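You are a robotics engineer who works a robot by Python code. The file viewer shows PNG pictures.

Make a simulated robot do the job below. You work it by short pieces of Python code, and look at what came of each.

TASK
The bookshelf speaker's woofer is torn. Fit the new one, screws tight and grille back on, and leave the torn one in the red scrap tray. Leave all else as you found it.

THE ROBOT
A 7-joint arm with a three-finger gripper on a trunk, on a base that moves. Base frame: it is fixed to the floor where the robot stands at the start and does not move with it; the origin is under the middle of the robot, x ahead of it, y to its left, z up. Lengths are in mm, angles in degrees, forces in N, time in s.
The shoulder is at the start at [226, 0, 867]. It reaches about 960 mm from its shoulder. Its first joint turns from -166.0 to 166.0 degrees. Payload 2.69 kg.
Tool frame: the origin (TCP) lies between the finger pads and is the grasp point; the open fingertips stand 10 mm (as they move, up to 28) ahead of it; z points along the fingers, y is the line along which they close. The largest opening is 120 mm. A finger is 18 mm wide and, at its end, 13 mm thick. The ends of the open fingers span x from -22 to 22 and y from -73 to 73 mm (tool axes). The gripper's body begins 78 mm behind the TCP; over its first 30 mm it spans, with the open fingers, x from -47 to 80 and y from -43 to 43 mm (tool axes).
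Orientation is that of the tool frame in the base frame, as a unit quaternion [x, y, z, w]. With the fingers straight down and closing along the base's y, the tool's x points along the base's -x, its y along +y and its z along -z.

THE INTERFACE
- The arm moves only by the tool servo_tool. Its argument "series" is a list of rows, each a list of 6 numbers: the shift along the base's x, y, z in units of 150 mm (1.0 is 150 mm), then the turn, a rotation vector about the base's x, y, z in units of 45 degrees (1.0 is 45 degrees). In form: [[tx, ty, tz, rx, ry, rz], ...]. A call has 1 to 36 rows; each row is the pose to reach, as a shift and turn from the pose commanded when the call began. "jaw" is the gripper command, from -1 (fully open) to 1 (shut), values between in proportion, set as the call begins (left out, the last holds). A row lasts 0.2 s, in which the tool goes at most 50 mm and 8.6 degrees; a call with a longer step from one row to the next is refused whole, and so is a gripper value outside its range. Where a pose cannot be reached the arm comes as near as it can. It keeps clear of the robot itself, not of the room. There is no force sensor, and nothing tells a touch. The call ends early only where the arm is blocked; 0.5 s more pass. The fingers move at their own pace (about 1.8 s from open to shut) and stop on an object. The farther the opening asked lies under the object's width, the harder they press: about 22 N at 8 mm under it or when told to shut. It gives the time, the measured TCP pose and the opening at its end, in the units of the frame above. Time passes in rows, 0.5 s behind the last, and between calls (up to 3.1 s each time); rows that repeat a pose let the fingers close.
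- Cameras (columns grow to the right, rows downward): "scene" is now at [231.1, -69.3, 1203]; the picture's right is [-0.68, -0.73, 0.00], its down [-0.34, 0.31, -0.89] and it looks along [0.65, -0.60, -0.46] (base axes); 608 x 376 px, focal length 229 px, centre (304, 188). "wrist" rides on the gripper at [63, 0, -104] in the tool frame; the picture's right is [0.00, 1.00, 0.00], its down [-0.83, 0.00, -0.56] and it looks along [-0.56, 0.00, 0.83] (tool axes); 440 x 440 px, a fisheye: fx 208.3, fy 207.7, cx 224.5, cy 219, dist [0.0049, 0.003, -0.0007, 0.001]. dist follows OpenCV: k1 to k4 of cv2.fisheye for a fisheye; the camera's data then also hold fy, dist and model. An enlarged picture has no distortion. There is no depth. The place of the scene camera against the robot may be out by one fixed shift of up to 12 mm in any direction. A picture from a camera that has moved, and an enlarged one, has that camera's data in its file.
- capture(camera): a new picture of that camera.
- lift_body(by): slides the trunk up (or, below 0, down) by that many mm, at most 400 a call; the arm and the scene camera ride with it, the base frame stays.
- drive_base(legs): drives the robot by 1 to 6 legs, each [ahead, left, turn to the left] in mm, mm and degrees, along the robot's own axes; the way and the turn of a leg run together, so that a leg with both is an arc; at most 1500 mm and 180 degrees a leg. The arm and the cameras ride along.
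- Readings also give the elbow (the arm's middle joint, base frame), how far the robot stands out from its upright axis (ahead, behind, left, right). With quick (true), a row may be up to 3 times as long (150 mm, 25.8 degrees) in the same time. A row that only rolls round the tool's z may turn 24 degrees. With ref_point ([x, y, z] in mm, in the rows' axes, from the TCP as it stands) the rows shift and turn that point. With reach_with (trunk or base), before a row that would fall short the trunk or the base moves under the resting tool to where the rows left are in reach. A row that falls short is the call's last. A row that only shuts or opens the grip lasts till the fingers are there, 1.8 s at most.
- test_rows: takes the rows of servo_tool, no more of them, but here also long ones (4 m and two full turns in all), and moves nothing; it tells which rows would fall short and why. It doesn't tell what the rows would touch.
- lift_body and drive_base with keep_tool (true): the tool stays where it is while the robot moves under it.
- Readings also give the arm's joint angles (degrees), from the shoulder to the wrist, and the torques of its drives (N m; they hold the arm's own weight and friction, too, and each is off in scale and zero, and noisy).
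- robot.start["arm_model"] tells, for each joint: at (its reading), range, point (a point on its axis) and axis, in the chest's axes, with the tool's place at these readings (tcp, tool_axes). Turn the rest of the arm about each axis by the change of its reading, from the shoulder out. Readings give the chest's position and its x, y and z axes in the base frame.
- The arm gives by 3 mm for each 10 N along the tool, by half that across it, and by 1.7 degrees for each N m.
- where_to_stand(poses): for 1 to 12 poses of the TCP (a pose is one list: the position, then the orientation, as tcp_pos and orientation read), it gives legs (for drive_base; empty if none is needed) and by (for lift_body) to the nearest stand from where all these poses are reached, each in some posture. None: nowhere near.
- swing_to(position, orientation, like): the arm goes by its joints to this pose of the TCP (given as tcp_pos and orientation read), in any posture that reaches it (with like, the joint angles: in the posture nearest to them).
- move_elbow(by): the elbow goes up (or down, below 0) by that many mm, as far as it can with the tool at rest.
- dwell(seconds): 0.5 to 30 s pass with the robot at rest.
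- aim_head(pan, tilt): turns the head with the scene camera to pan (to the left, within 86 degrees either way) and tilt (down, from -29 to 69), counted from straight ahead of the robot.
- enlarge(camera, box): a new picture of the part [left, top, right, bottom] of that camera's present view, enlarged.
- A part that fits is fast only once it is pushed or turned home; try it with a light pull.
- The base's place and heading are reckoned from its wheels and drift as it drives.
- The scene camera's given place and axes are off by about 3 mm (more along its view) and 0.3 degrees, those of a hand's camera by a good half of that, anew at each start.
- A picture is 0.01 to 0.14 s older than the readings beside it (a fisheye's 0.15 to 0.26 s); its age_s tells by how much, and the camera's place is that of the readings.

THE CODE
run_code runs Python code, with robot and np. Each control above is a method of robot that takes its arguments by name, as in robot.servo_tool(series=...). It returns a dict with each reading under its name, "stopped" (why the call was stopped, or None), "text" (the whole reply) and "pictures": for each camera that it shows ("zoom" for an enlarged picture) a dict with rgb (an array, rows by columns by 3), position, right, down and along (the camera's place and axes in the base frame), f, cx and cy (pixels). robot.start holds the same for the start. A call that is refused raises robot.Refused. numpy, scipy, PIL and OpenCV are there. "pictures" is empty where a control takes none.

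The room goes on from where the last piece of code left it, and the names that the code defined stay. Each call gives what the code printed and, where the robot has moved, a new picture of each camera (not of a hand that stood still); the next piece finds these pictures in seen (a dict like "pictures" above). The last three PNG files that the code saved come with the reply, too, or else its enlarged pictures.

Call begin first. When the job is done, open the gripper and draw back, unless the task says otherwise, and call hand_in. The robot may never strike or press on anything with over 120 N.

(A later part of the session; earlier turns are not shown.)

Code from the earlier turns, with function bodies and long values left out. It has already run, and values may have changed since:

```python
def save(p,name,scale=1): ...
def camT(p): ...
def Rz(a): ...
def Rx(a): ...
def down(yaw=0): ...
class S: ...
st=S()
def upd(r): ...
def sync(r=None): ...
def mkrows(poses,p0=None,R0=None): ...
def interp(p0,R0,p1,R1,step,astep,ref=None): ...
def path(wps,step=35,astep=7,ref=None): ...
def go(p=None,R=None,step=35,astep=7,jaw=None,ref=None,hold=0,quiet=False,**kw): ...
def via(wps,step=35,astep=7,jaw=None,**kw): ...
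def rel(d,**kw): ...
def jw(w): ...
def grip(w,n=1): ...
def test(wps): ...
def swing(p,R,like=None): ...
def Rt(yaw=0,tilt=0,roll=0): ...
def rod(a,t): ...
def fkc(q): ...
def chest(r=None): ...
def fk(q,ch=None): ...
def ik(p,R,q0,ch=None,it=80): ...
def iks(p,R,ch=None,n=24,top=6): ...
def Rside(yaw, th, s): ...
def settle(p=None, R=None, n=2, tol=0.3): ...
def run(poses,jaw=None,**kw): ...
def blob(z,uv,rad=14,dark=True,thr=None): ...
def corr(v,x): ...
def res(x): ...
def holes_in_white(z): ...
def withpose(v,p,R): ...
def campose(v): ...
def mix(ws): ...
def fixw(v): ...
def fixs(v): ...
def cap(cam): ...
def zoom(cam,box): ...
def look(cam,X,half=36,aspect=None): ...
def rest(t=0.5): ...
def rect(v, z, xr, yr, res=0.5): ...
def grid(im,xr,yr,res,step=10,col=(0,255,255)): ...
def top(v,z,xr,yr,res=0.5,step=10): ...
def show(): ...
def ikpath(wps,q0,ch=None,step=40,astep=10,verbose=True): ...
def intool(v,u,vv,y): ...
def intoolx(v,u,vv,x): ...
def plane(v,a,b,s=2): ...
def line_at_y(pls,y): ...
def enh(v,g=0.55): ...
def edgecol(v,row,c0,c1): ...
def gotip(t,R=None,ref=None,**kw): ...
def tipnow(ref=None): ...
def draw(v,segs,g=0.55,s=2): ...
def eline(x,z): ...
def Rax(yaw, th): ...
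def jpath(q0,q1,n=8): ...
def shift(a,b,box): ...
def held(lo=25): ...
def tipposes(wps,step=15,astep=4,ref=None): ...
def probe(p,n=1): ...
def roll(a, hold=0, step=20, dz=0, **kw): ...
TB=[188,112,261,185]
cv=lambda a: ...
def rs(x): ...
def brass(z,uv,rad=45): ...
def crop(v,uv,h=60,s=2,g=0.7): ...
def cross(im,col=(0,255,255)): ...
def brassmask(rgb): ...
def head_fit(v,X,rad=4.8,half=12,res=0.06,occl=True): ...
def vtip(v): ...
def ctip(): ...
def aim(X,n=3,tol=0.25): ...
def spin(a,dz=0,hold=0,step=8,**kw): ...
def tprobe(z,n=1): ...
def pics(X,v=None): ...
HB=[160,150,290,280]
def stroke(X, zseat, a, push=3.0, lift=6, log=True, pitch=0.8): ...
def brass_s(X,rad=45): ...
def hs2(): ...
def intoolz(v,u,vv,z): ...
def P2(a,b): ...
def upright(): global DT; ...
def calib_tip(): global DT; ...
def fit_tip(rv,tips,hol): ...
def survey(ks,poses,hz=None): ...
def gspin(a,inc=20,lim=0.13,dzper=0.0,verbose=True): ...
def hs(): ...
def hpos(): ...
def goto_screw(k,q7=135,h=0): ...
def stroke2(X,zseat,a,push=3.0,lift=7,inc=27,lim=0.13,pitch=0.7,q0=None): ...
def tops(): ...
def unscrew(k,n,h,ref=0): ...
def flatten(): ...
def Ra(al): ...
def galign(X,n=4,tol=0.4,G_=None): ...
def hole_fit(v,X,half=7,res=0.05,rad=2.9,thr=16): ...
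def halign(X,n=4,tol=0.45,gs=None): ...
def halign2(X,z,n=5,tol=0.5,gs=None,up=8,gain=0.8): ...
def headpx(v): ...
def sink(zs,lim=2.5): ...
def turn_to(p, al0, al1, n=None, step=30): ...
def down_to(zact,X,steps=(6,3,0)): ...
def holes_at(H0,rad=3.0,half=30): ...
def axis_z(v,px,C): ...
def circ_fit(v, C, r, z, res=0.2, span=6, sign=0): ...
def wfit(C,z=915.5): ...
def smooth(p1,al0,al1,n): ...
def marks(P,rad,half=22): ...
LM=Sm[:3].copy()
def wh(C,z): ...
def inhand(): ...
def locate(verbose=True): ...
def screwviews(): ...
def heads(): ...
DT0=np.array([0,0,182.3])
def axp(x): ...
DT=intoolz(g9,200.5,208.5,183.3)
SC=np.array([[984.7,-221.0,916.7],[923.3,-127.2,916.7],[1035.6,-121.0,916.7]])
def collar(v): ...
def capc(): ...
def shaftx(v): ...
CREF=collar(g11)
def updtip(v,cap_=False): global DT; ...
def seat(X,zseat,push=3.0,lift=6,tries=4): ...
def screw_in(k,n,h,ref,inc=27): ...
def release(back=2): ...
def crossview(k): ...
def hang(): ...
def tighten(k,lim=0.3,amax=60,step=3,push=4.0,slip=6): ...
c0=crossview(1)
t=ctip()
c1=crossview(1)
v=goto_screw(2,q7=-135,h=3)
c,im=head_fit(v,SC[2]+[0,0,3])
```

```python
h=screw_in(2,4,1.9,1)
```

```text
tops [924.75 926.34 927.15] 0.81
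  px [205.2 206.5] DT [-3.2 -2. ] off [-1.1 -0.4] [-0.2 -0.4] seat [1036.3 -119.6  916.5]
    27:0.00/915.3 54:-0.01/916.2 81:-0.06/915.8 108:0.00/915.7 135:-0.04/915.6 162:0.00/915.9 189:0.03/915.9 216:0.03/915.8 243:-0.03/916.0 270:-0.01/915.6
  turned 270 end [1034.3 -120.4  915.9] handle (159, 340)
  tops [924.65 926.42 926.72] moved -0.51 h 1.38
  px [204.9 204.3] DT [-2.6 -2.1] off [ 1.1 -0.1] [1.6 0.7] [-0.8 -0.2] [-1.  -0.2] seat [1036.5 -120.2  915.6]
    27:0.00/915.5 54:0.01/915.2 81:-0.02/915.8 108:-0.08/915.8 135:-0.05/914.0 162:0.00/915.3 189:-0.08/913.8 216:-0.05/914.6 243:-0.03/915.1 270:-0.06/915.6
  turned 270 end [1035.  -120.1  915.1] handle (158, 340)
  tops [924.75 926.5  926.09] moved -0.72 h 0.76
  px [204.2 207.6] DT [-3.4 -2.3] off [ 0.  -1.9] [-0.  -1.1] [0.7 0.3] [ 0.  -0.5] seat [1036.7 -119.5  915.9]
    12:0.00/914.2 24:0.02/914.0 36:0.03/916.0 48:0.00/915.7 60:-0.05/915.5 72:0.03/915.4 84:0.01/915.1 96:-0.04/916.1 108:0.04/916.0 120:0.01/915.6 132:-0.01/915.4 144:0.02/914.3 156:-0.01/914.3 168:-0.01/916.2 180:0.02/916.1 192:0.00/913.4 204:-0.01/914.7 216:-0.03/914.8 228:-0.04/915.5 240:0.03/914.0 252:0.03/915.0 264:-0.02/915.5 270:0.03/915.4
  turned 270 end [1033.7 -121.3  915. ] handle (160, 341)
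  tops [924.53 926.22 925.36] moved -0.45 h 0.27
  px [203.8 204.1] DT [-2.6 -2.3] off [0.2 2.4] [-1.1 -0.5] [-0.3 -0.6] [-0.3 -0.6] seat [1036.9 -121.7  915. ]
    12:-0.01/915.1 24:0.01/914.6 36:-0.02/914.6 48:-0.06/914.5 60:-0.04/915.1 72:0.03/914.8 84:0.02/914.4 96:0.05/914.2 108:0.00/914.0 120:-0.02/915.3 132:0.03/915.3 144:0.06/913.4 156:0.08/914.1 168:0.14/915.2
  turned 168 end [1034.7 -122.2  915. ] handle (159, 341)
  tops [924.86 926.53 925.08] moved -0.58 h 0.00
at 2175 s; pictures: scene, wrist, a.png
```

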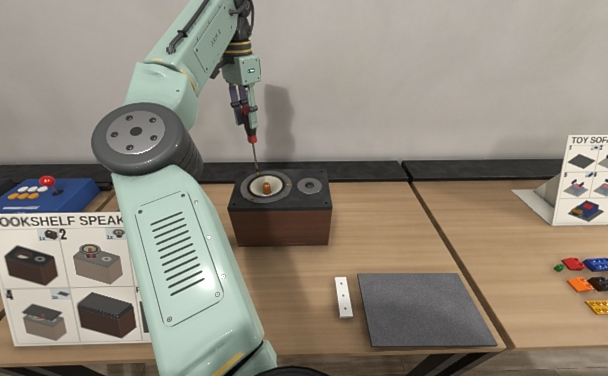

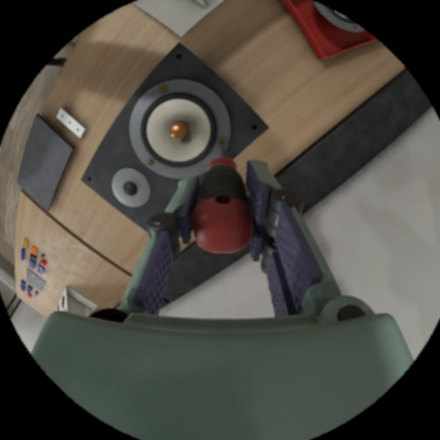

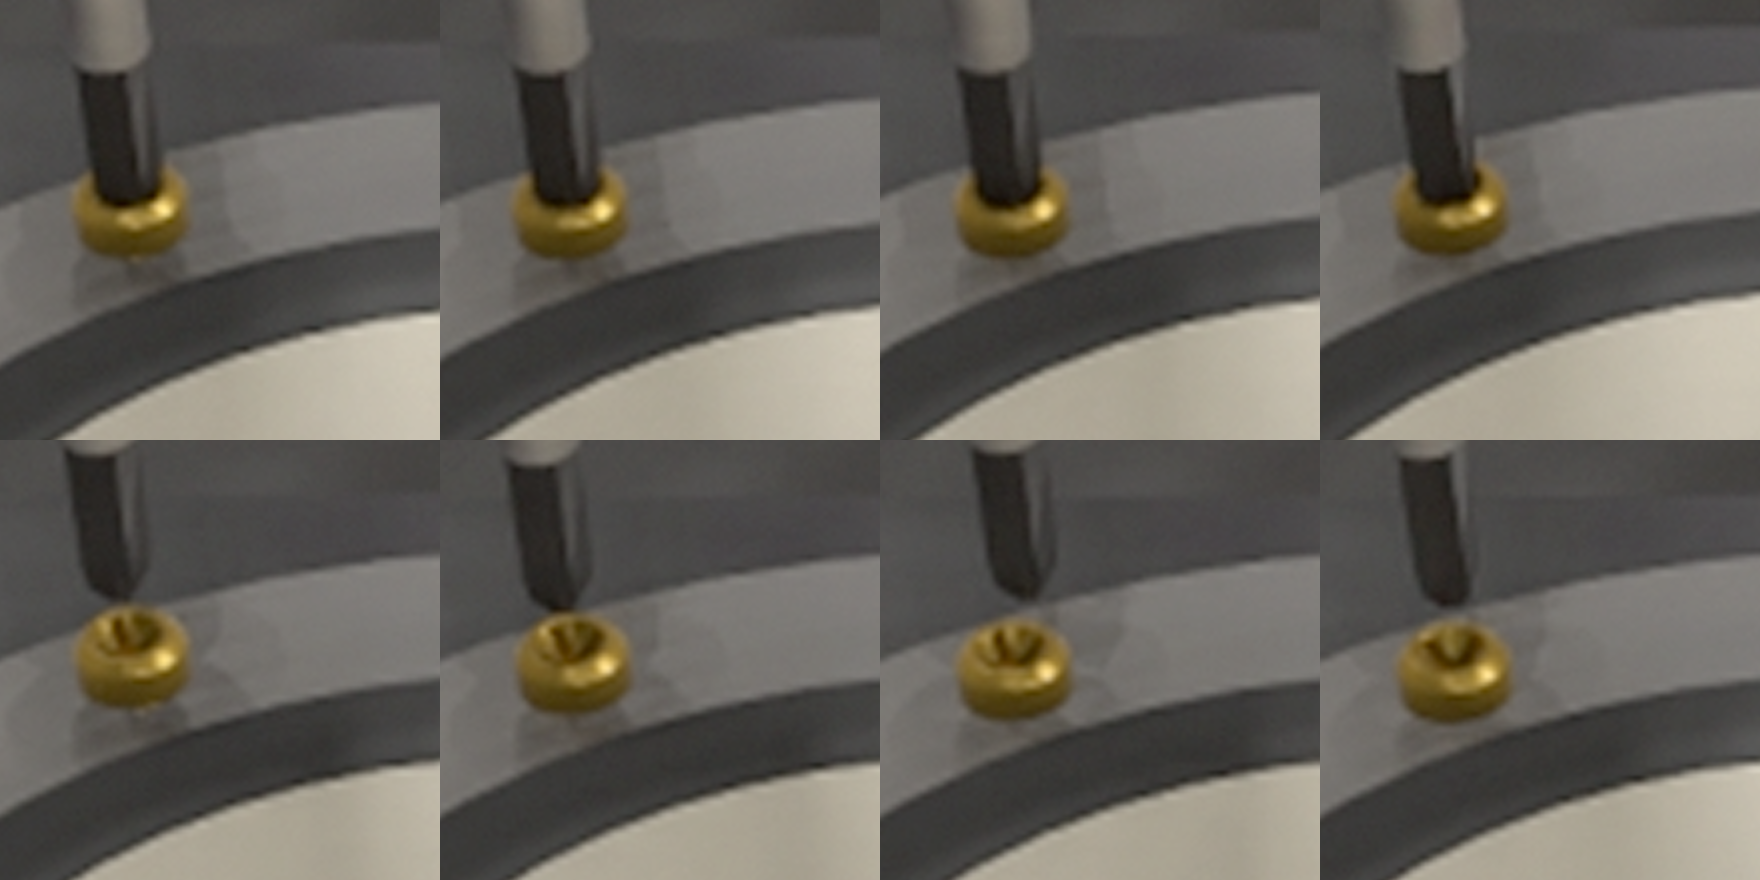

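```python
t=ctip(); gotip([t[0],t[1],934],ref=DT,step=4,hold=1,quiet=True); rest(); c0=crossview(2); print(hang(),st.q[6])
d,v1=tighten(2,lim=0.37,amax=108,step=4,push=4.3,slip=8)
release(); t=ctip(); gotip([t[0],t[1],934],ref=DT,step=4,hold=1,quiet=True); rest(); c1=crossview(2); print(hang())
a,s=tops(); print(a.round(2)); save(np.hstack([c0,c1]),'a.png',1.3); save(enh(s),'b.png',1.5)
```

```text
[213 176] 30.9
  px [209.5 206.7] DT [-3.2 -0.9] off [0.2 2.8] [-0.8  0.4] [-1.  -0.9] [-1. -1.] seat [1036.3 -122.2  915.4]
    4:0.08/0.11(0,0) 8:0.16/0.10(0,-1) 12:0.17/0.12(1,-1) 16:0.16/0.07(1,-2) 20:0.13/0.06(2,-2) 24:0.19/0.15(2,-2) 28:0.17/0.08(3,-2) 32:0.22/0.11(3,-2) 36:0.20/0.15(3,-2) 40:0.24/0.18(4,-2) 44:0.22/0.16(3,-1) 48:0.27/0.13(4,-1) 52:0.24/0.15(4,-1) 56:0.23/0.17(4,-2) 60:0.29/0.20(4,-2) 64:0.30/0.10(4,-2) 68:0.22/0.19(4,-2) 72:0.30/0.19(4,-2) 76:0.31/0.22(3,-2) 80:0.30/0.29(3,-1) 84:0.28/0.24(3,0) 88:0.35/0.26(2,0) 92:0.34/0.22(2,0) 96:0.34/0.24(2,0) 100:0.42/0.15(2,0) 104:0.37/0.28(1,0) 108:0.39/0.36(1,0)
   tip [1034.8 -121.   914. ] handle (160, 339) w 32.0
   released -0.02 (160, 340) 32.0
[214 176]
[924.58 926.33 925.23]
at 2218 s; pictures: scene, wrist, a.png, b.png
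```

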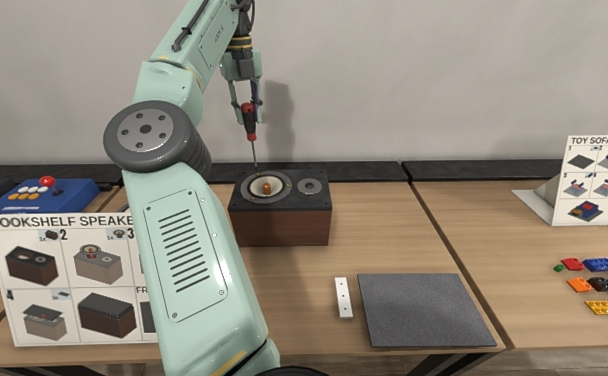

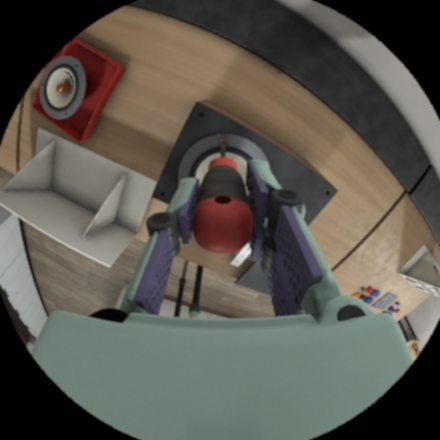

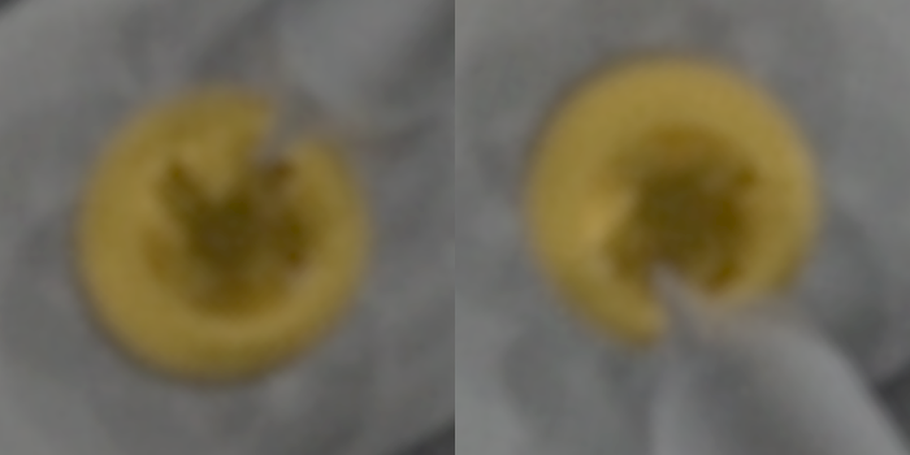

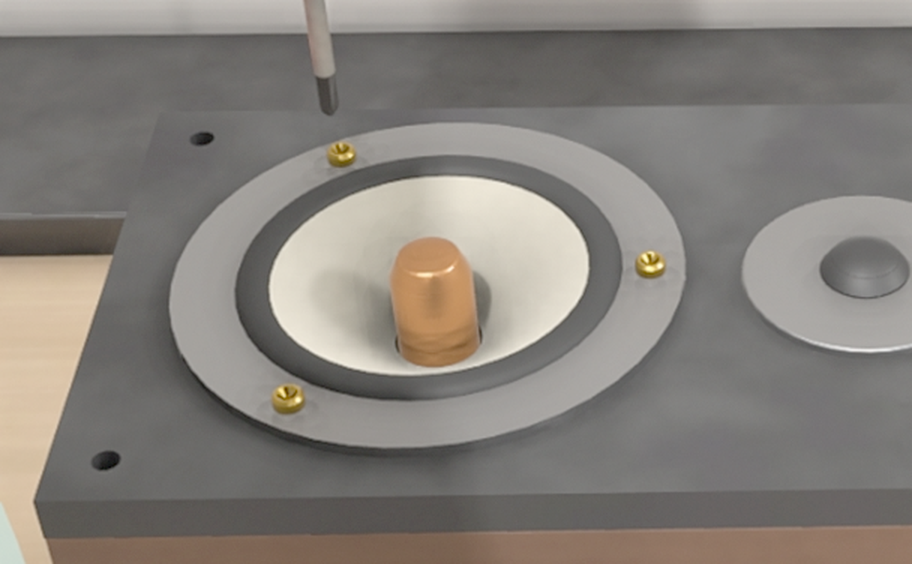

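```python
v=zoom('wrist',TB); print(updtip(v,True),DT)
flatten(); rest(); print(hpos())
v=cap('wrist'); vz=zoom('wrist',[100,80,340,320]); save(enh(vz),'a.png',1.6)
save(top(v,741,(560,860),(-480,-200),0.4,20),'b.png')
```

```text
[211.75 203.99] [ -2.56  -0.34 183.3 ]
t 2232.2 p [ 832.1 -345.7  955.3] err [-0.5 -0.3 -3. ] rerr [ 0.1  0.1 -0.2] w 32.0 q [ -49.  102.   71.  118. -110. -101.  109.] elb [ 691.  -22. 1114.] 
t 2242.5 p [ 645.7 -335.4  943.2] err [ 0.9 -0.1  1. ] rerr [-0.1  0.2  0.2] w 32.0 q [-54. 101.  74. 125. -85. -89. 109.] elb [ 408.   -9. 1102.] 
t 2247.4 p [ 642.4 -332.6  943.3] err [0. 0. 0.] rerr [0. 0. 0.] w 32.0 q [-33.  99.  82.  78. -80. -82. 136.] elb [ 266. -110. 1092.] 
[-145.44 -286.45 1028.4 ]
t 2251.6 p [ 619.  -342.9  824.1] err [ 0.3 -2.1 -0.8] rerr [-0.2  0.1  0.2] w 32.0 q [-48.  71.  99. 111.   5. -66.  80.] elb [198. -45. 907.] 
(159, 340)
at 2252 s; pictures: scene, wrist, a.png, b.png
```

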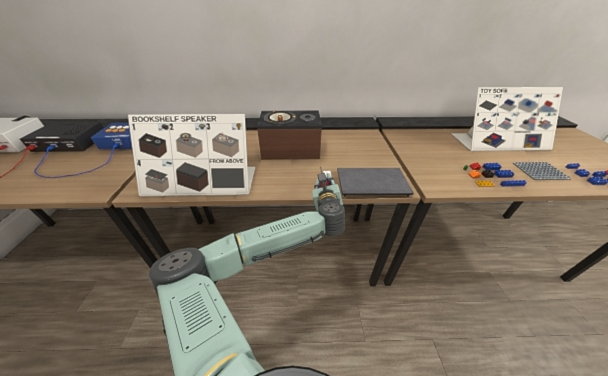

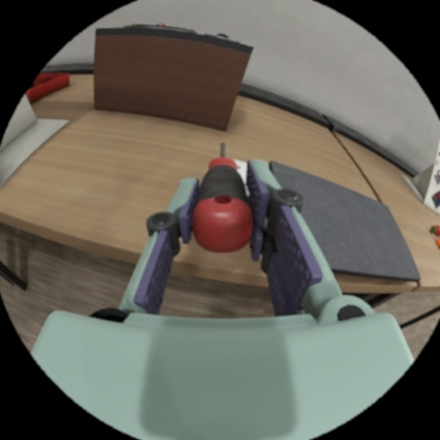

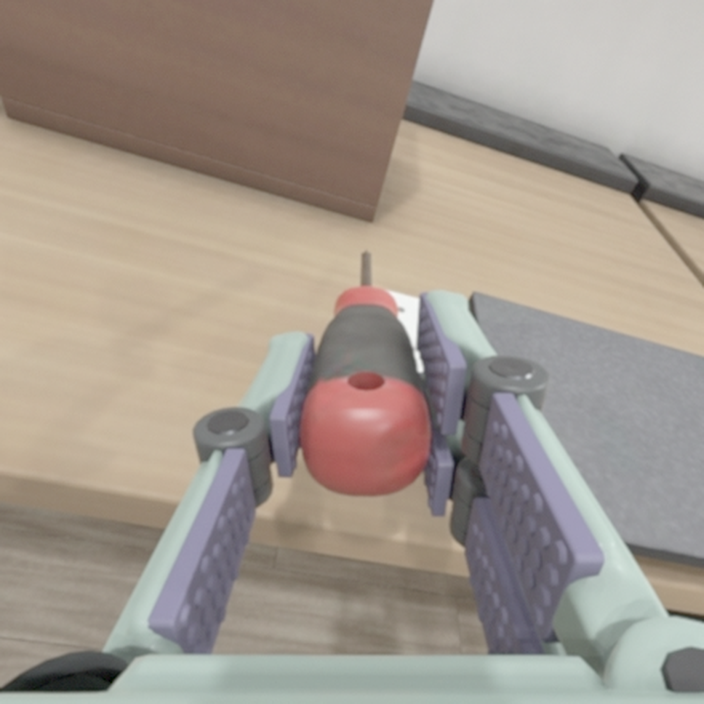

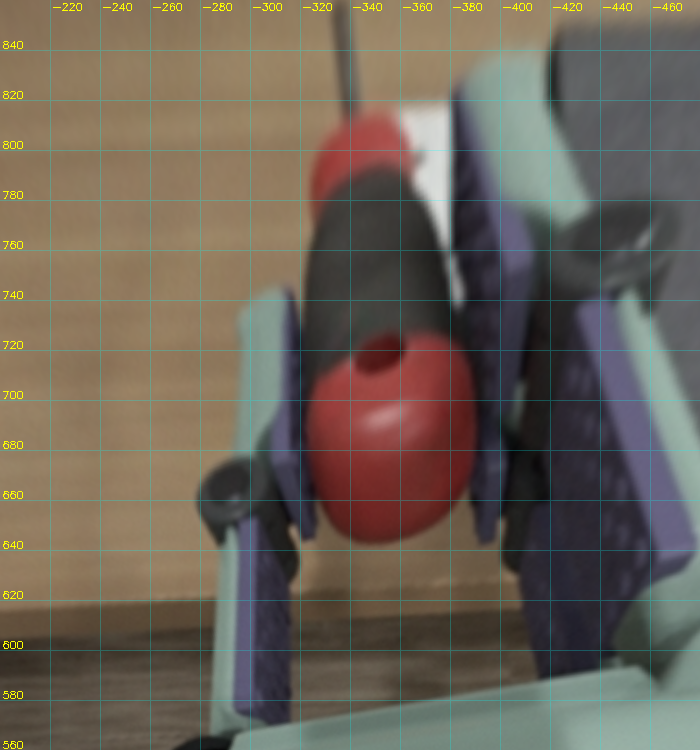

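```python
RA=Rax(3,2.7)@Rz(-15)
go([612,-318,800],Rax(3,8)@Rz(-15),step=10,astep=3,quiet=True); held()
go([611,-318,772],RA,step=6,astep=2,hold=1); rest(); t0=st.tau.copy(); off=st.cp-st.p
for z in np.arange(766,755,-1.5):
    go([611+off[0],-318+off[1],z],RA,step=2,hold=1,quiet=True); rest(); d=st.tau-t0; print(z,st.p.round(1),d.round(2))
    if d[4]<-0.45: break
save(enh(zoom('wrist',[130,100,320,290])),'a.png',1.5)
```

```text
t 2254.7 p [ 609.9 -317.1  770.3] err [-1.1  0.9 -1.7] rerr [ 0.1 -0.1 -0.3] w 32.0 q [-54.  62. 108. 106.  34. -60.  68.] elb [160. -46. 848.] 
766.0 [ 611.7 -318.9  764.6] [-0.09 -0.36  0.06  0.12  0.03 -0.02 -0.01]
764.5 [ 612.7 -319.6  763. ] [ 0.16 -1.07  0.33 -0.18  0.1   0.07 -0.06]
763.0 [ 612.7 -321.1  761. ] [ 0.11 -0.15  0.14  0.16  0.05 -0.03 -0.01]
761.5 [ 611.5 -319.2  760.2] [-0.03 -0.49  0.05 -0.08  0.01 -0.01  0.  ]
760.0 [ 612.8 -320.4  758.8] [ 0.24 -0.95  0.87 -0.22 -0.3   0.11 -0.03]
758.5 [ 612.5 -320.5  758.6] [ 0.   -2.85  3.01 -0.69 -1.2   0.07 -0.01]
at 2262 s; pictures: scene, wrist, a.png
```

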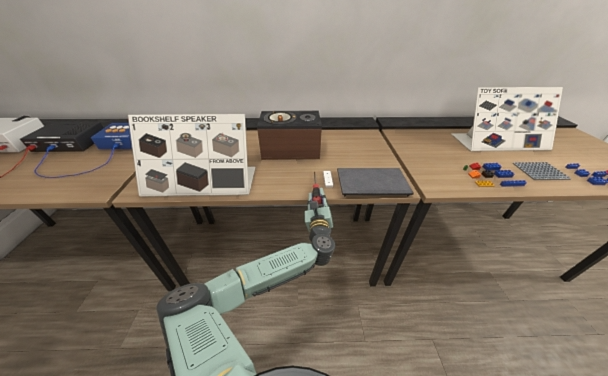

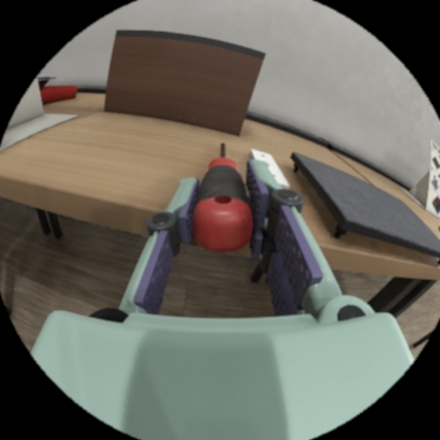

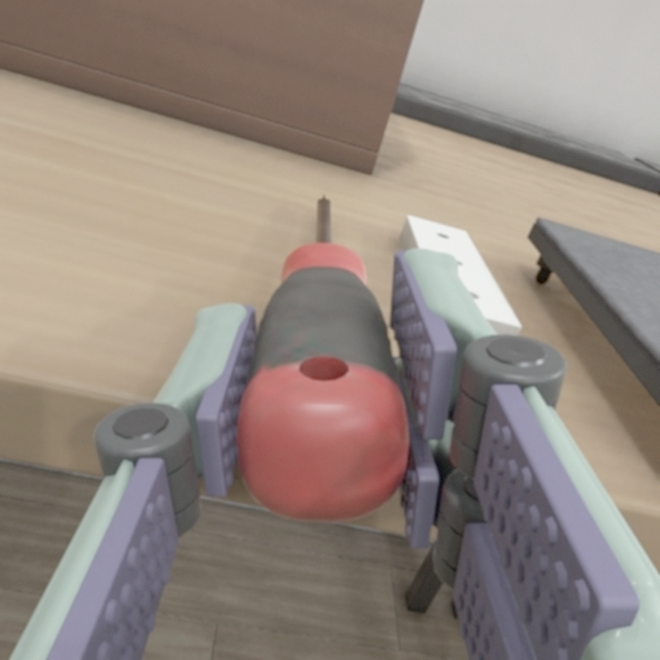

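```python
rel([0,0,1.8],step=2,hold=1); grip(37,3); rel([0,0,1.5],step=2,quiet=True); grip(45,3); rest(); a=zoom('wrist',[130,100,320,290])
d=-Rz(3)@np.array([1.,0,0]); rel(d*15+[0,0,0.7],step=4,quiet=True); rel(d*55+[0,0,3],step=10,hold=1); rest(); b=zoom('wrist',[130,100,320,290])
save(np.hstack([enh(a),enh(b)]),'a.png',1.3)
```

```text
t 2262.4 p [ 612.3 -320.4  758.7] err [ 0.3 -1.5 -1.6] rerr [ 0.2 -0.4 -0.3] w 32.0 q [-53.  61. 109. 104.  36. -60.  66.] elb [162. -50. 841.] 
t 2263.4 p [ 613.2 -318.7  758.1] err [ 1.1  0.2 -2.2] rerr [-0.1 -0.1  0. ] w 37.5 q [-53.  61. 109. 104.  35. -60.  66.] elb [161. -52. 840.] 
t 2264.9 p [ 611.9 -320.6  759.3] err [-0.2 -1.7 -2.5] rerr [ 0.  -0.1  0.1] w 45.3 q [-53.  61. 108. 105.  35. -60.  67.] elb [161. -50. 844.] 
t 2268.3 p [ 543.1 -324.4  763.6] err [ 0.9 -1.8 -1.9] rerr [ 0.  -0.1  0.1] w 45.3 q [-60.  60. 115. 117.  38. -66.  70.] elb [126. -29. 831.]
at 2269 s; pictures: scene, wrist, a.png
```

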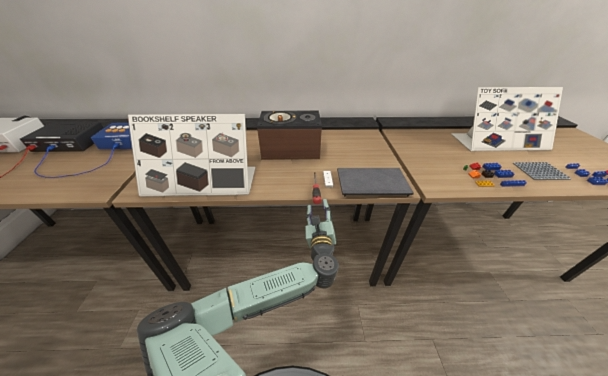

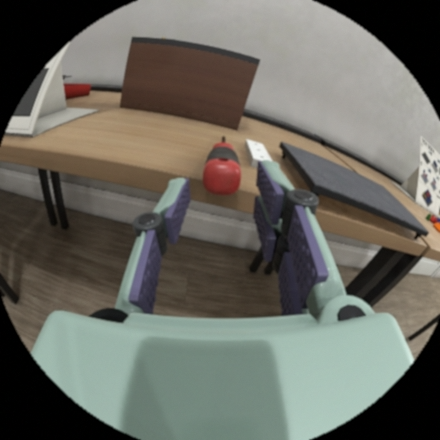

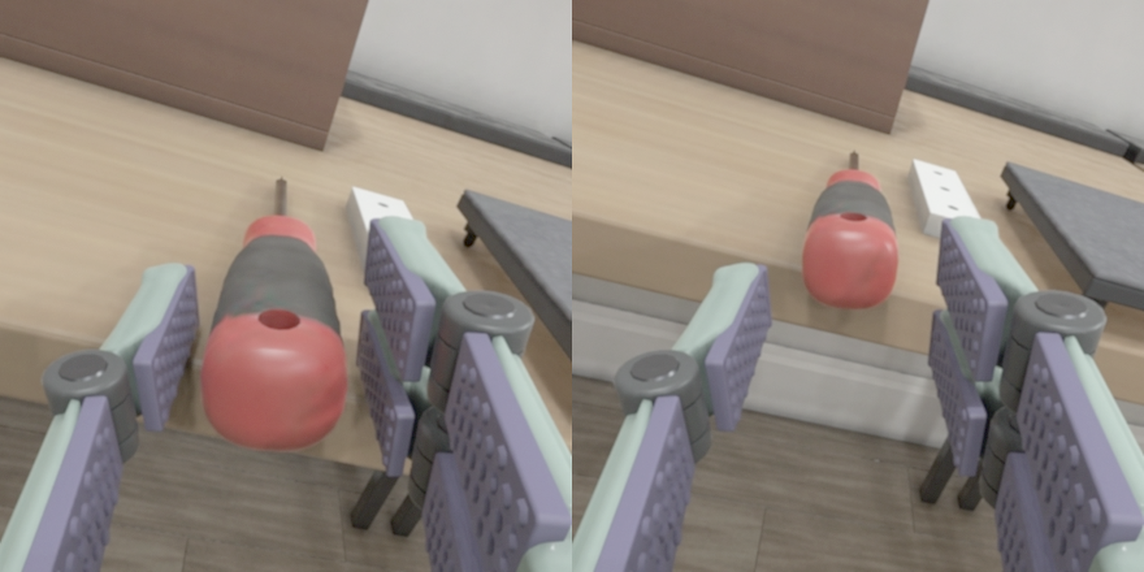

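```python
go([510,-335,830],RA,step=15,quiet=True,jaw=jw(52))
ps=tipposes([([720,-335,825],Rax(0,40)),([720,-335,825],Rax(0,65))],step=20,astep=5,ref=DT0); run(ps+[ps[-1]]); show()
r=robot.drive_base(legs=[[220,0,0]],keep_tool=True); sync(r)
go([760,-335,985],down(180),step=20,astep=5,hold=1)
r=robot.drive_base(legs=[[150,0,0]],keep_tool=True); sync(r); show(); print(chest()[0])
R=Ra(3)
test([([640,-318,900],R),([636,-318,768],R),([636,-318,790],R),([980,-420,790],R),([980,-420,768],R),([980,-420,960],R)])
go([800,-380,985],Ra(0),hold=1); rest(); v=cap('wrist'); save(top(v,910,(860,1120),(-460,-200),0.4,20),'a.png')
print(marks(LM+[-6,10,0],3.8)[0].round(1))
```

```text
t 2273.6 p [ 642.9 -336.8  988.6] err [-0.  -1.8 -1.6] rerr [-0.2  0.1  0.2] w 52.1 q [-31.  99.  75.  74. -78. -88. 138.] elb [ 270. -122. 1096.] 
t 2280.3 p [ 759.5 -335.7  983.5] err [-0.5 -0.7 -1.5] rerr [-0.1 -0.  -0. ] w 52.1 q [ -30.  104.   78.   73. -100. -105.  136.] elb [ 487. -122. 1118.] 
t 2283.8 p [ 753.9 -340.1  984.2] err [0. 0. 0.] rerr [0. 0. 0.] w 52.1 q [ -46.  103.   70.  108. -109. -104.  115.] elb [ 576.  -38. 1122.] 
[ 217.37 -274.71 1026.8 ]
every row is in reach
t 2284.7 p [ 800.1 -379.2  983.1] err [ 0.1  0.8 -1.9] rerr [ 0.  -0.  -0.3] w 52.1 q [ -37.  107.   76.   96. -109. -101.  119.] elb [ 603.  -85. 1139.] 
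[[ 913.6  -72.1  910. ]
 [ 912.6 -332.9  910. ]
 [1070.8 -314.4  910. ]]
at 2285 s; pictures: scene, wrist, a.png
```

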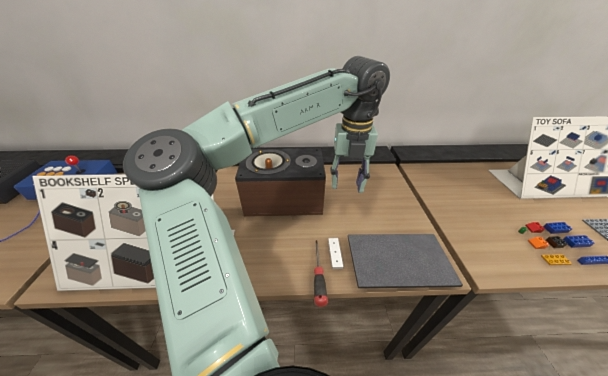

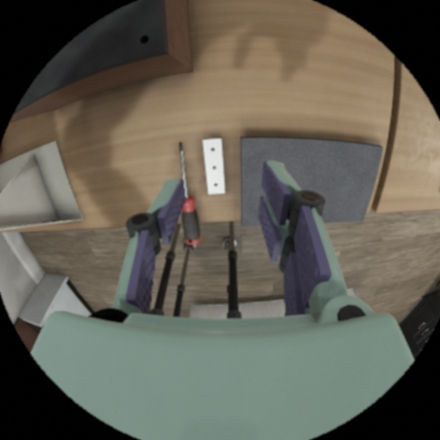

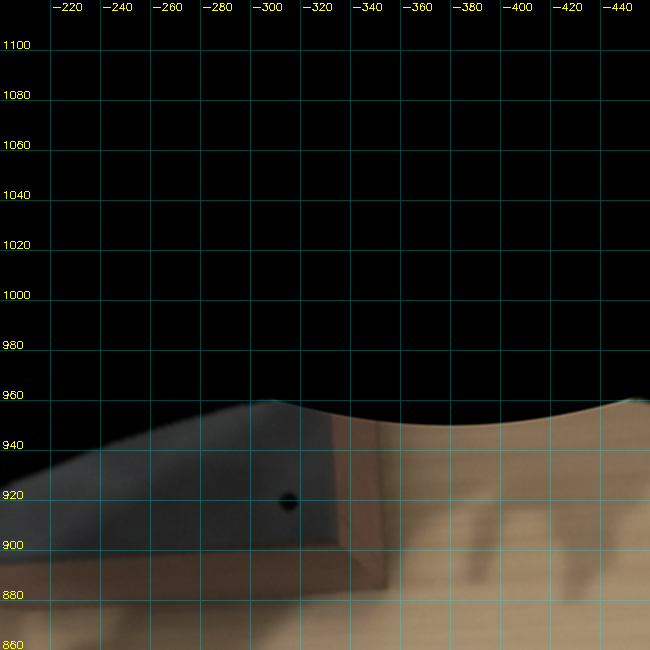

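```python
go([680,-312,940],Ra(3),step=25,quiet=True); go([660,-312,860],Ra(3),step=20,hold=1); rest()
v=look('wrist',[680,-312,755],half=110)
save(top(v,757,(560,810),(-390,-240),0.3,10),'a.png')
```

```text
t 2288.1 p [ 659.5 -312.3  859.3] err [-0.5 -0.3 -0.7] rerr [-0.1  0.2 -0.1] w 52.1 q [ -59.   98.   81.  133. -102.  -91.  104.] elb [ 522.   20. 1080.]
at 2289 s; pictures: scene, wrist, a.png
```

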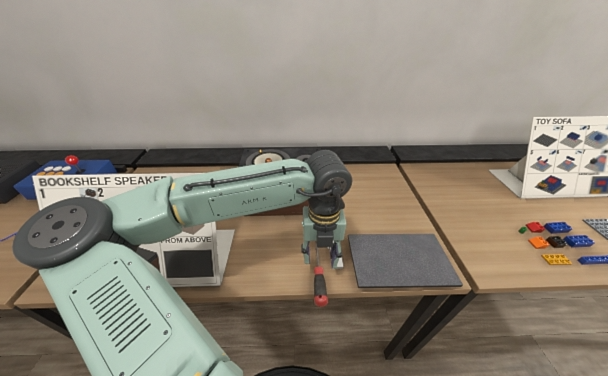

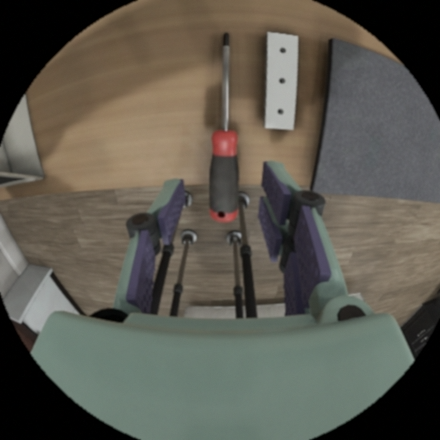

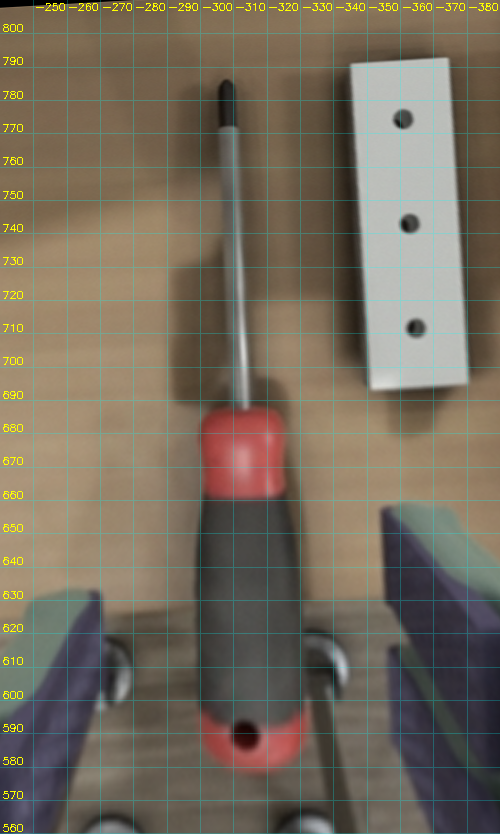

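```python
R=Ra(2.6); T_=np.array([634.5,-314.7,0])
go(T_+[0,0,810],R,step=12,hold=1,jaw=jw(50)); rest(); off=(st.cp-st.p)
go(T_+[0,0,782]+0.8*off,R,step=6,hold=1); rest(); t0=st.tau.copy(); off=0.5*off+0.5*(st.cp-st.p)
for z in [775,772,770.5]:
    go(T_+[0,0,z]+off,R,step=3,hold=1,quiet=True); rest(); print(st.p.round(1),(st.tau-t0).round(2))
    if st.p[2]<770.6: break
save(enh(zoom('wrist',[130,90,320,280])),'a.png',1.5)
```

```text
t 2290.2 p [ 632.1 -315.3  807.7] err [-2.4 -0.6 -2.3] rerr [ 0.  -0.1 -0.1] w 50.0 q [-60.  95.  88. 139. -94. -88. 100.] elb [ 516.   27. 1056.] 
t 2292.2 p [ 635.6 -314.5  782.6] err [-0.7 -0.2 -1.2] rerr [ 0.   0.  -0.1] w 50.0 q [-60.  93.  94. 138. -89. -86. 101.] elb [ 519.   26. 1046.] 
[ 636.1 -314.2  774.2] [ 0.09 -0.38 -0.02  0.01 -0.02  0.03  0.01]
[ 635.6 -313.4  773. ] [-0.02 -0.43  0.1   0.28 -0.01  0.04  0.02]
[ 634.8 -314.7  771.4] [ 0.02 -0.36  0.07 -0.04 -0.02  0.03  0.01]
at 2296 s; pictures: scene, wrist, a.png
```

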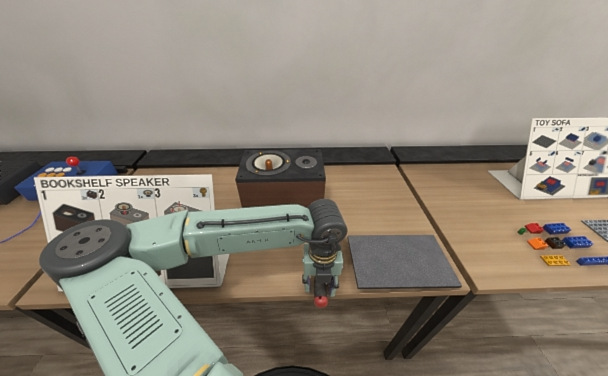

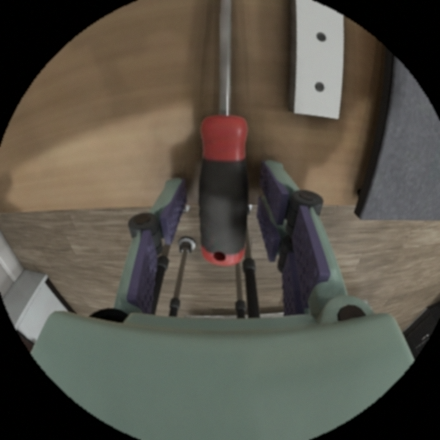

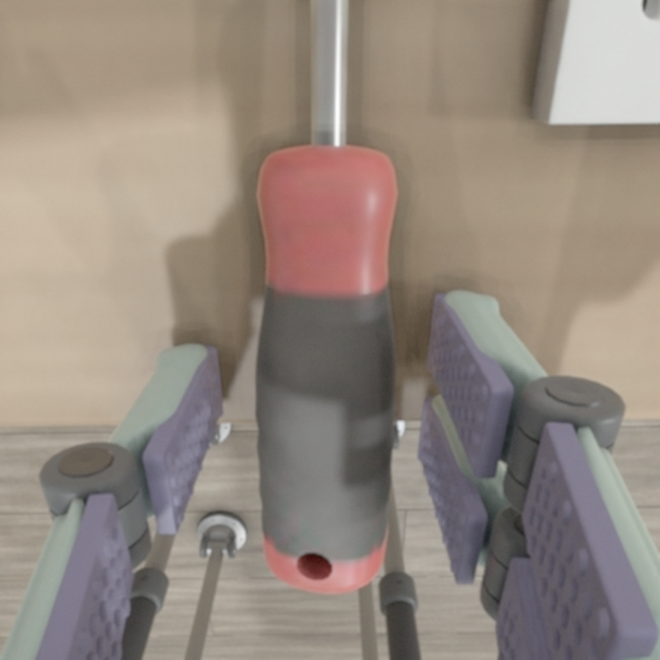

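```python
rel([0,0,-1.2],step=2,hold=1); grip(0,7); rest(); a=zoom('wrist',[130,90,320,280]); print(st.tau-t0)
rel([0,0,3],step=1,hold=1,quiet=True); rel([0,0,4],step=1.5,hold=1); rest(); b=zoom('wrist',[130,90,320,280])
save(np.hstack([enh(a),enh(b)]),'a.png',1.3)
```

```text
t 2296.7 p [ 634.8 -314.7  771.4] err [-1.2 -0.2  0.4] rerr [ 0.   0.  -0.1] w 50.0 q [-60.  92.  95. 138. -87. -85. 101.] elb [ 519.   29. 1040.] 
t 2298.9 p [ 636.  -313.9  769.7] err [ 0.1  0.5 -1.3] rerr [ 0.  -0.1 -0.1] w 33.4 q [-60.  92.  96. 138. -87. -85. 101.] elb [ 520.   28. 1037.] 
[-0.04 -0.37  0.5   0.27 -0.19 -0.08  0.  ]
t 2301.4 p [ 635.4 -314.5  778.2] err [-0.6 -0.1  0.2] rerr [ 0.   0.  -0.1] w 33.4 q [-60.  92.  94. 138. -88. -86. 101.] elb [ 519.   25. 1045.]
at 2302 s; pictures: scene, wrist, a.png
```

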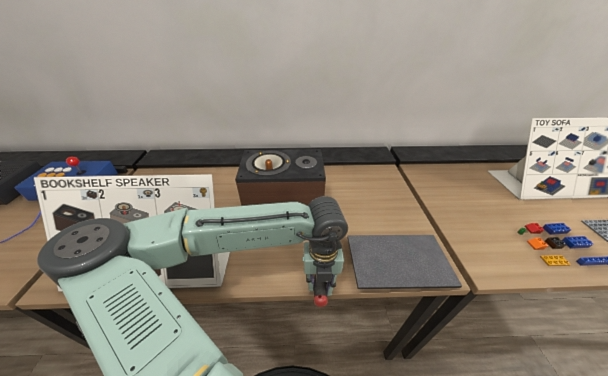

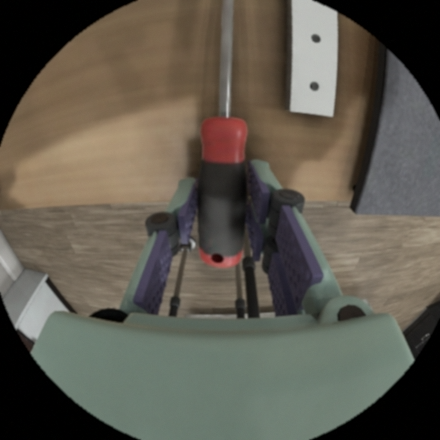

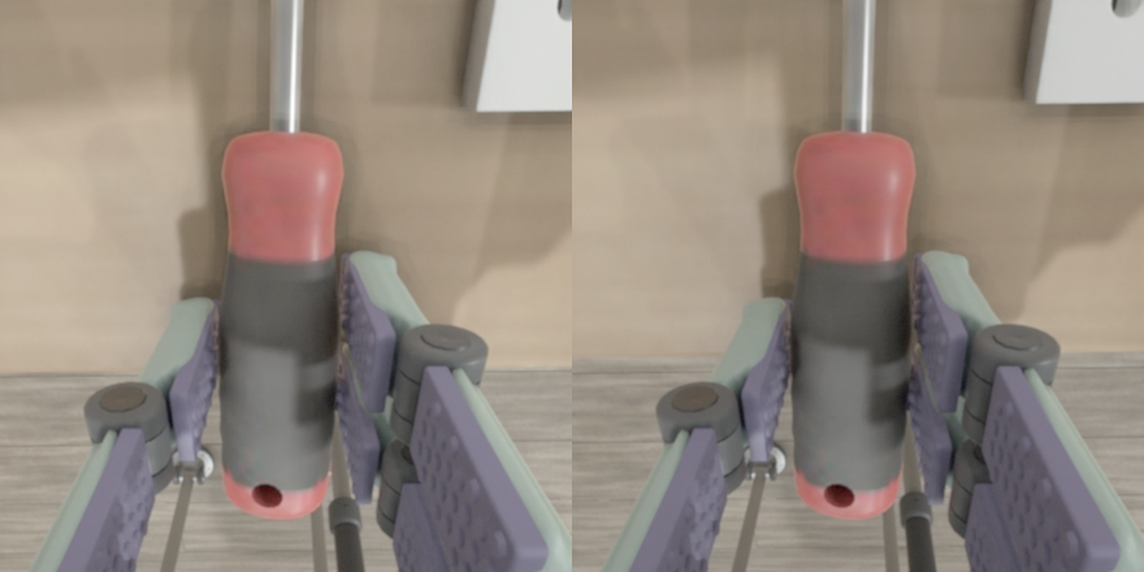

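```python
smooth([640,-316,808],2.6,2.6,6); held()
smooth([710,-400,808],2.6,1.5,14); held()
smooth([830,-401,803],1.5,1.5,12); held(); show(); rest()
v=cap('wrist'); save(top(v,741,(820,1100),(-480,-280),0.4,20),'a.png')
s=look('scene',st.p+[40,0,60],half=50); save(enh(s),'b.png',1.3)
```

```text
t 2309.4 p [ 830.6 -400.3  802. ] err [ 0.6  0.7 -1. ] rerr [0.1 0.  0.1] w 33.4 q [-33.  91.  91.  97. -91. -88. 116.] elb [ 631.  -97. 1047.]
at 2310 s; pictures: scene, wrist, a.png, b.png
```

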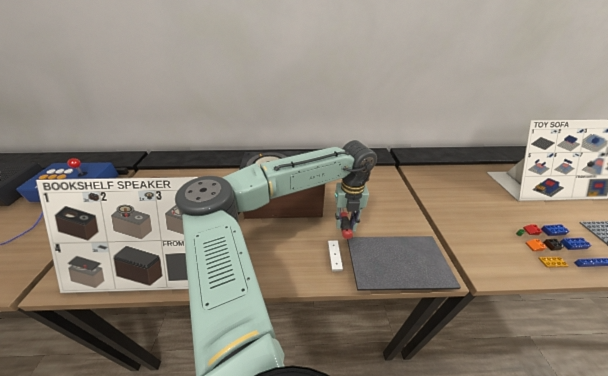

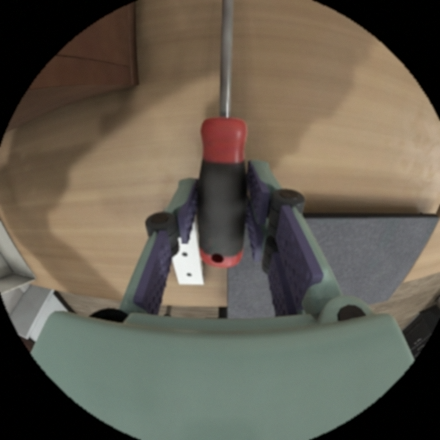

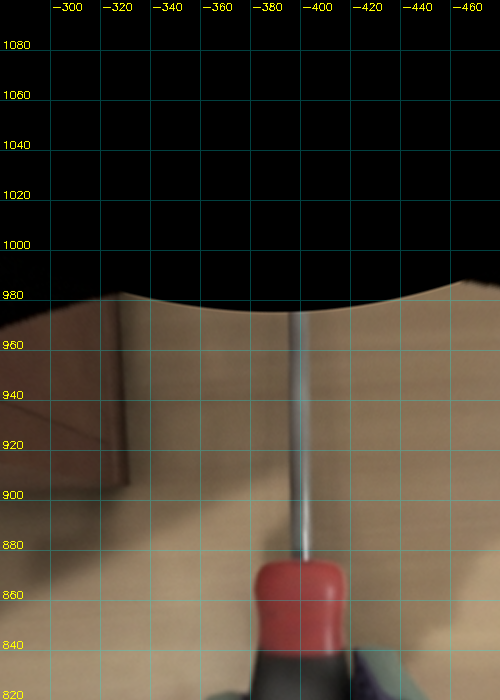

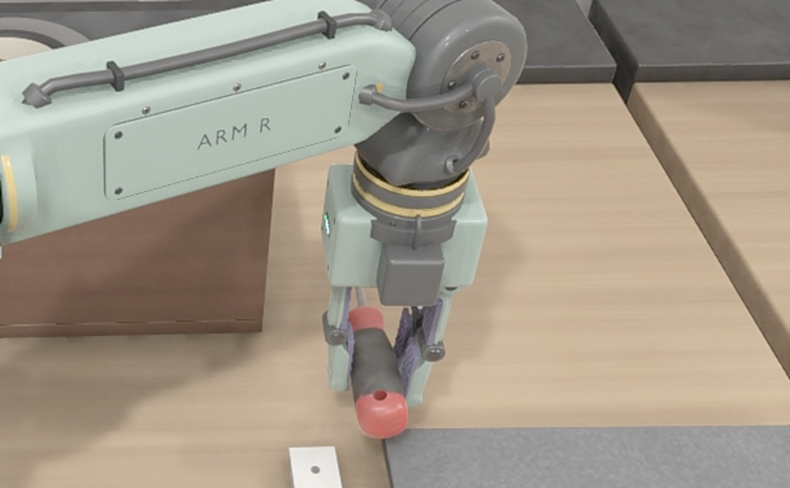

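```python
smooth([983,-392,795],1.5,1.2,14); held(); show(); print(fk(st.q)[2].round(0))
go([983,-392,780],step=4,hold=1); rest(); t0=st.tau.copy(); off=st.cp-st.p
for z in np.arange(775,765,-1.5):
    go(np.array([983,-392,z])+off*[0,0,1],step=2,hold=1,quiet=True); rest(); d=st.tau-t0; print(z,st.p.round(1),d.round(2))
    if d[1]<-1.2: break
save(enh(zoom('wrist',[130,90,320,280])),'a.png',1.2)
```

```text
t 2313.8 p [ 981.3 -390.6  794.2] err [-1.7  1.4 -0.8] rerr [ 0.1 -0.3 -0.1] w 33.4 q [-15.  91.  92.  53. -92. -89. 142.] elb [ 671. -203. 1035.] 
[[ 316. -272. 1128.]
 [ 316. -272. 1028.]
 [ 420. -242. 1030.]
 [ 671. -204. 1034.]
 [ 785. -245. 1034.]
 [ 980. -392. 1029.]
 [ 981. -392.  959.]]
t 2315.6 p [ 982.  -392.1  780.3] err [-1.  -0.1  0.3] rerr [ 0.1 -0.3 -0.1] w 33.4 q [-15.  90.  92.  53. -91. -88. 142.] elb [ 675. -205. 1027.] 
775.0 [ 981.4 -391.2  775.3] [-0.23  0.05  0.04  0.11  0.02 -0.02 -0.03]
773.5 [ 981.5 -392.   773.5] [-0.26  0.6  -0.19 -0.05  0.   -0.01 -0.02]
772.0 [ 980.7 -392.2  771. ] [-0.26  0.44  0.07  0.06  0.   -0.06 -0.02]
770.5 [ 983.1 -392.7  769.9] [-0.02 -0.41  0.39 -0.03  0.01  0.07 -0.01]
769.0 [ 983.1 -392.7  769.8] [-0.06 -2.38  1.25  0.17  0.    0.03  0.  ]
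at 2322 s; pictures: scene, wrist, a.png
```

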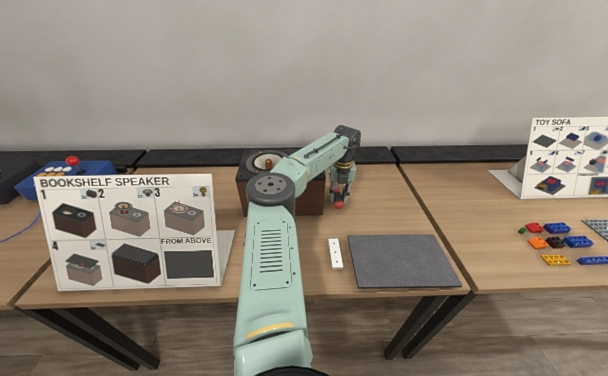

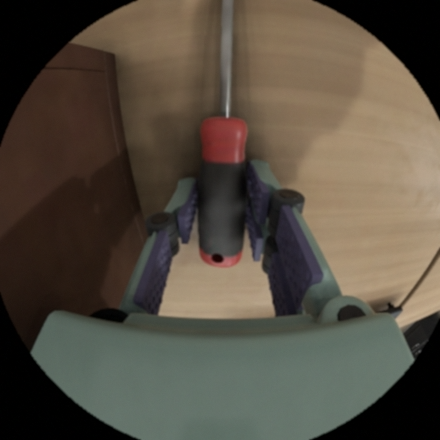

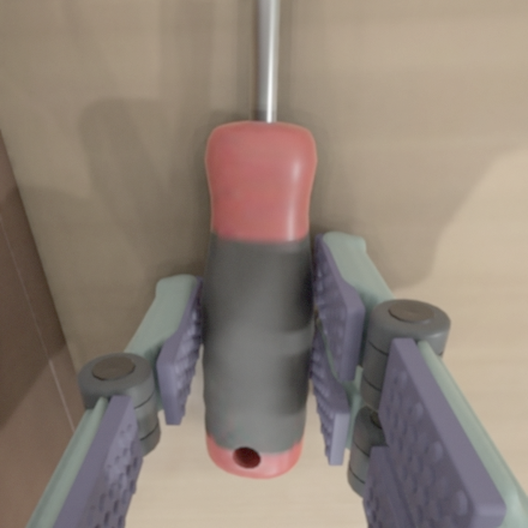

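```python
rel([0,0,1.7],step=2,hold=1,quiet=True); grip(38,3); grip(48,3)
rel([0,0,30],step=6,quiet=True); rel([0,-5,190],step=25,hold=1); rest()
go([1010,-330,1010],Ra(1),hold=1); rest()
v=cap('wrist'); a=top(v,755,(880,1180),(-480,-260),0.4,20); b=top(v,910,(880,1180),(-480,-260),0.4,20)
save(np.hstack([a,b]),'a.png')
s0=camT(robot.start['pictures']['scene']) if 'pictures' in robot.start else None
save(robot.start['pictures']['scene']['rgb'],'b.png',2)
```

```text
t 2323.2 p [ 982.8 -392.9  768.3] err [-0.2 -0.9 -2.3] rerr [ 0.1  0.2 -0.1] w 37.8 q [-14.  89.  92.  52. -90. -88. 143.] elb [ 673. -207. 1022.] 
t 2324.2 p [ 982.8 -393.   768.4] err [-0.2 -1.  -2.2] rerr [ 0.1  0.1 -0.1] w 47.9 q [-14.  89.  92.  52. -90. -88. 143.] elb [ 673. -207. 1022.] 
t 2328.0 p [ 983.2 -398.8  989.1] err [ 0.2 -1.8 -1.5] rerr [0. 0. 0.] w 47.9 q [  -6.  106.   87.   36.  -97. -105.  150.] elb [ 663. -260. 1129.] 
NOTE ['out of reach, approached as far as the arm can: row 3 (row 3: the arm is stretched; short by 10.0 mm and 0.0 degrees)']
STOPPED None
t 2329.8 p [1005.4 -338.5 1004.7] err [0. 0. 0.] rerr [0. 0. 0.] w 47.9 q [   1.  108.   94.   11.  -97. -106.  168.] elb [ 661. -305. 1136.] 
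Traceback (most recent call last):
  File "code211", line 3, in <module>
    go([1010,-330,1010],Ra(1),hold=1); rest()
    ~~^^^^^^^^^^^^^^^^^^^^^^^^^^^^^^^
  File "code9", line 56, in go
    r=run(ps,jaw,**kw)
  File "code15", line 17, in run
    print('STOPPED',r['stopped']); st.cp=st.p.copy(); st.cR=st.R.copy(); show(); raise RuntimeError('stopped')
                                                                                 ^^^^^^^^^^^^^^^^^^^^^^^^^^^^^
RuntimeError: stopped
at 2330 s; pictures: scene, wrist
```

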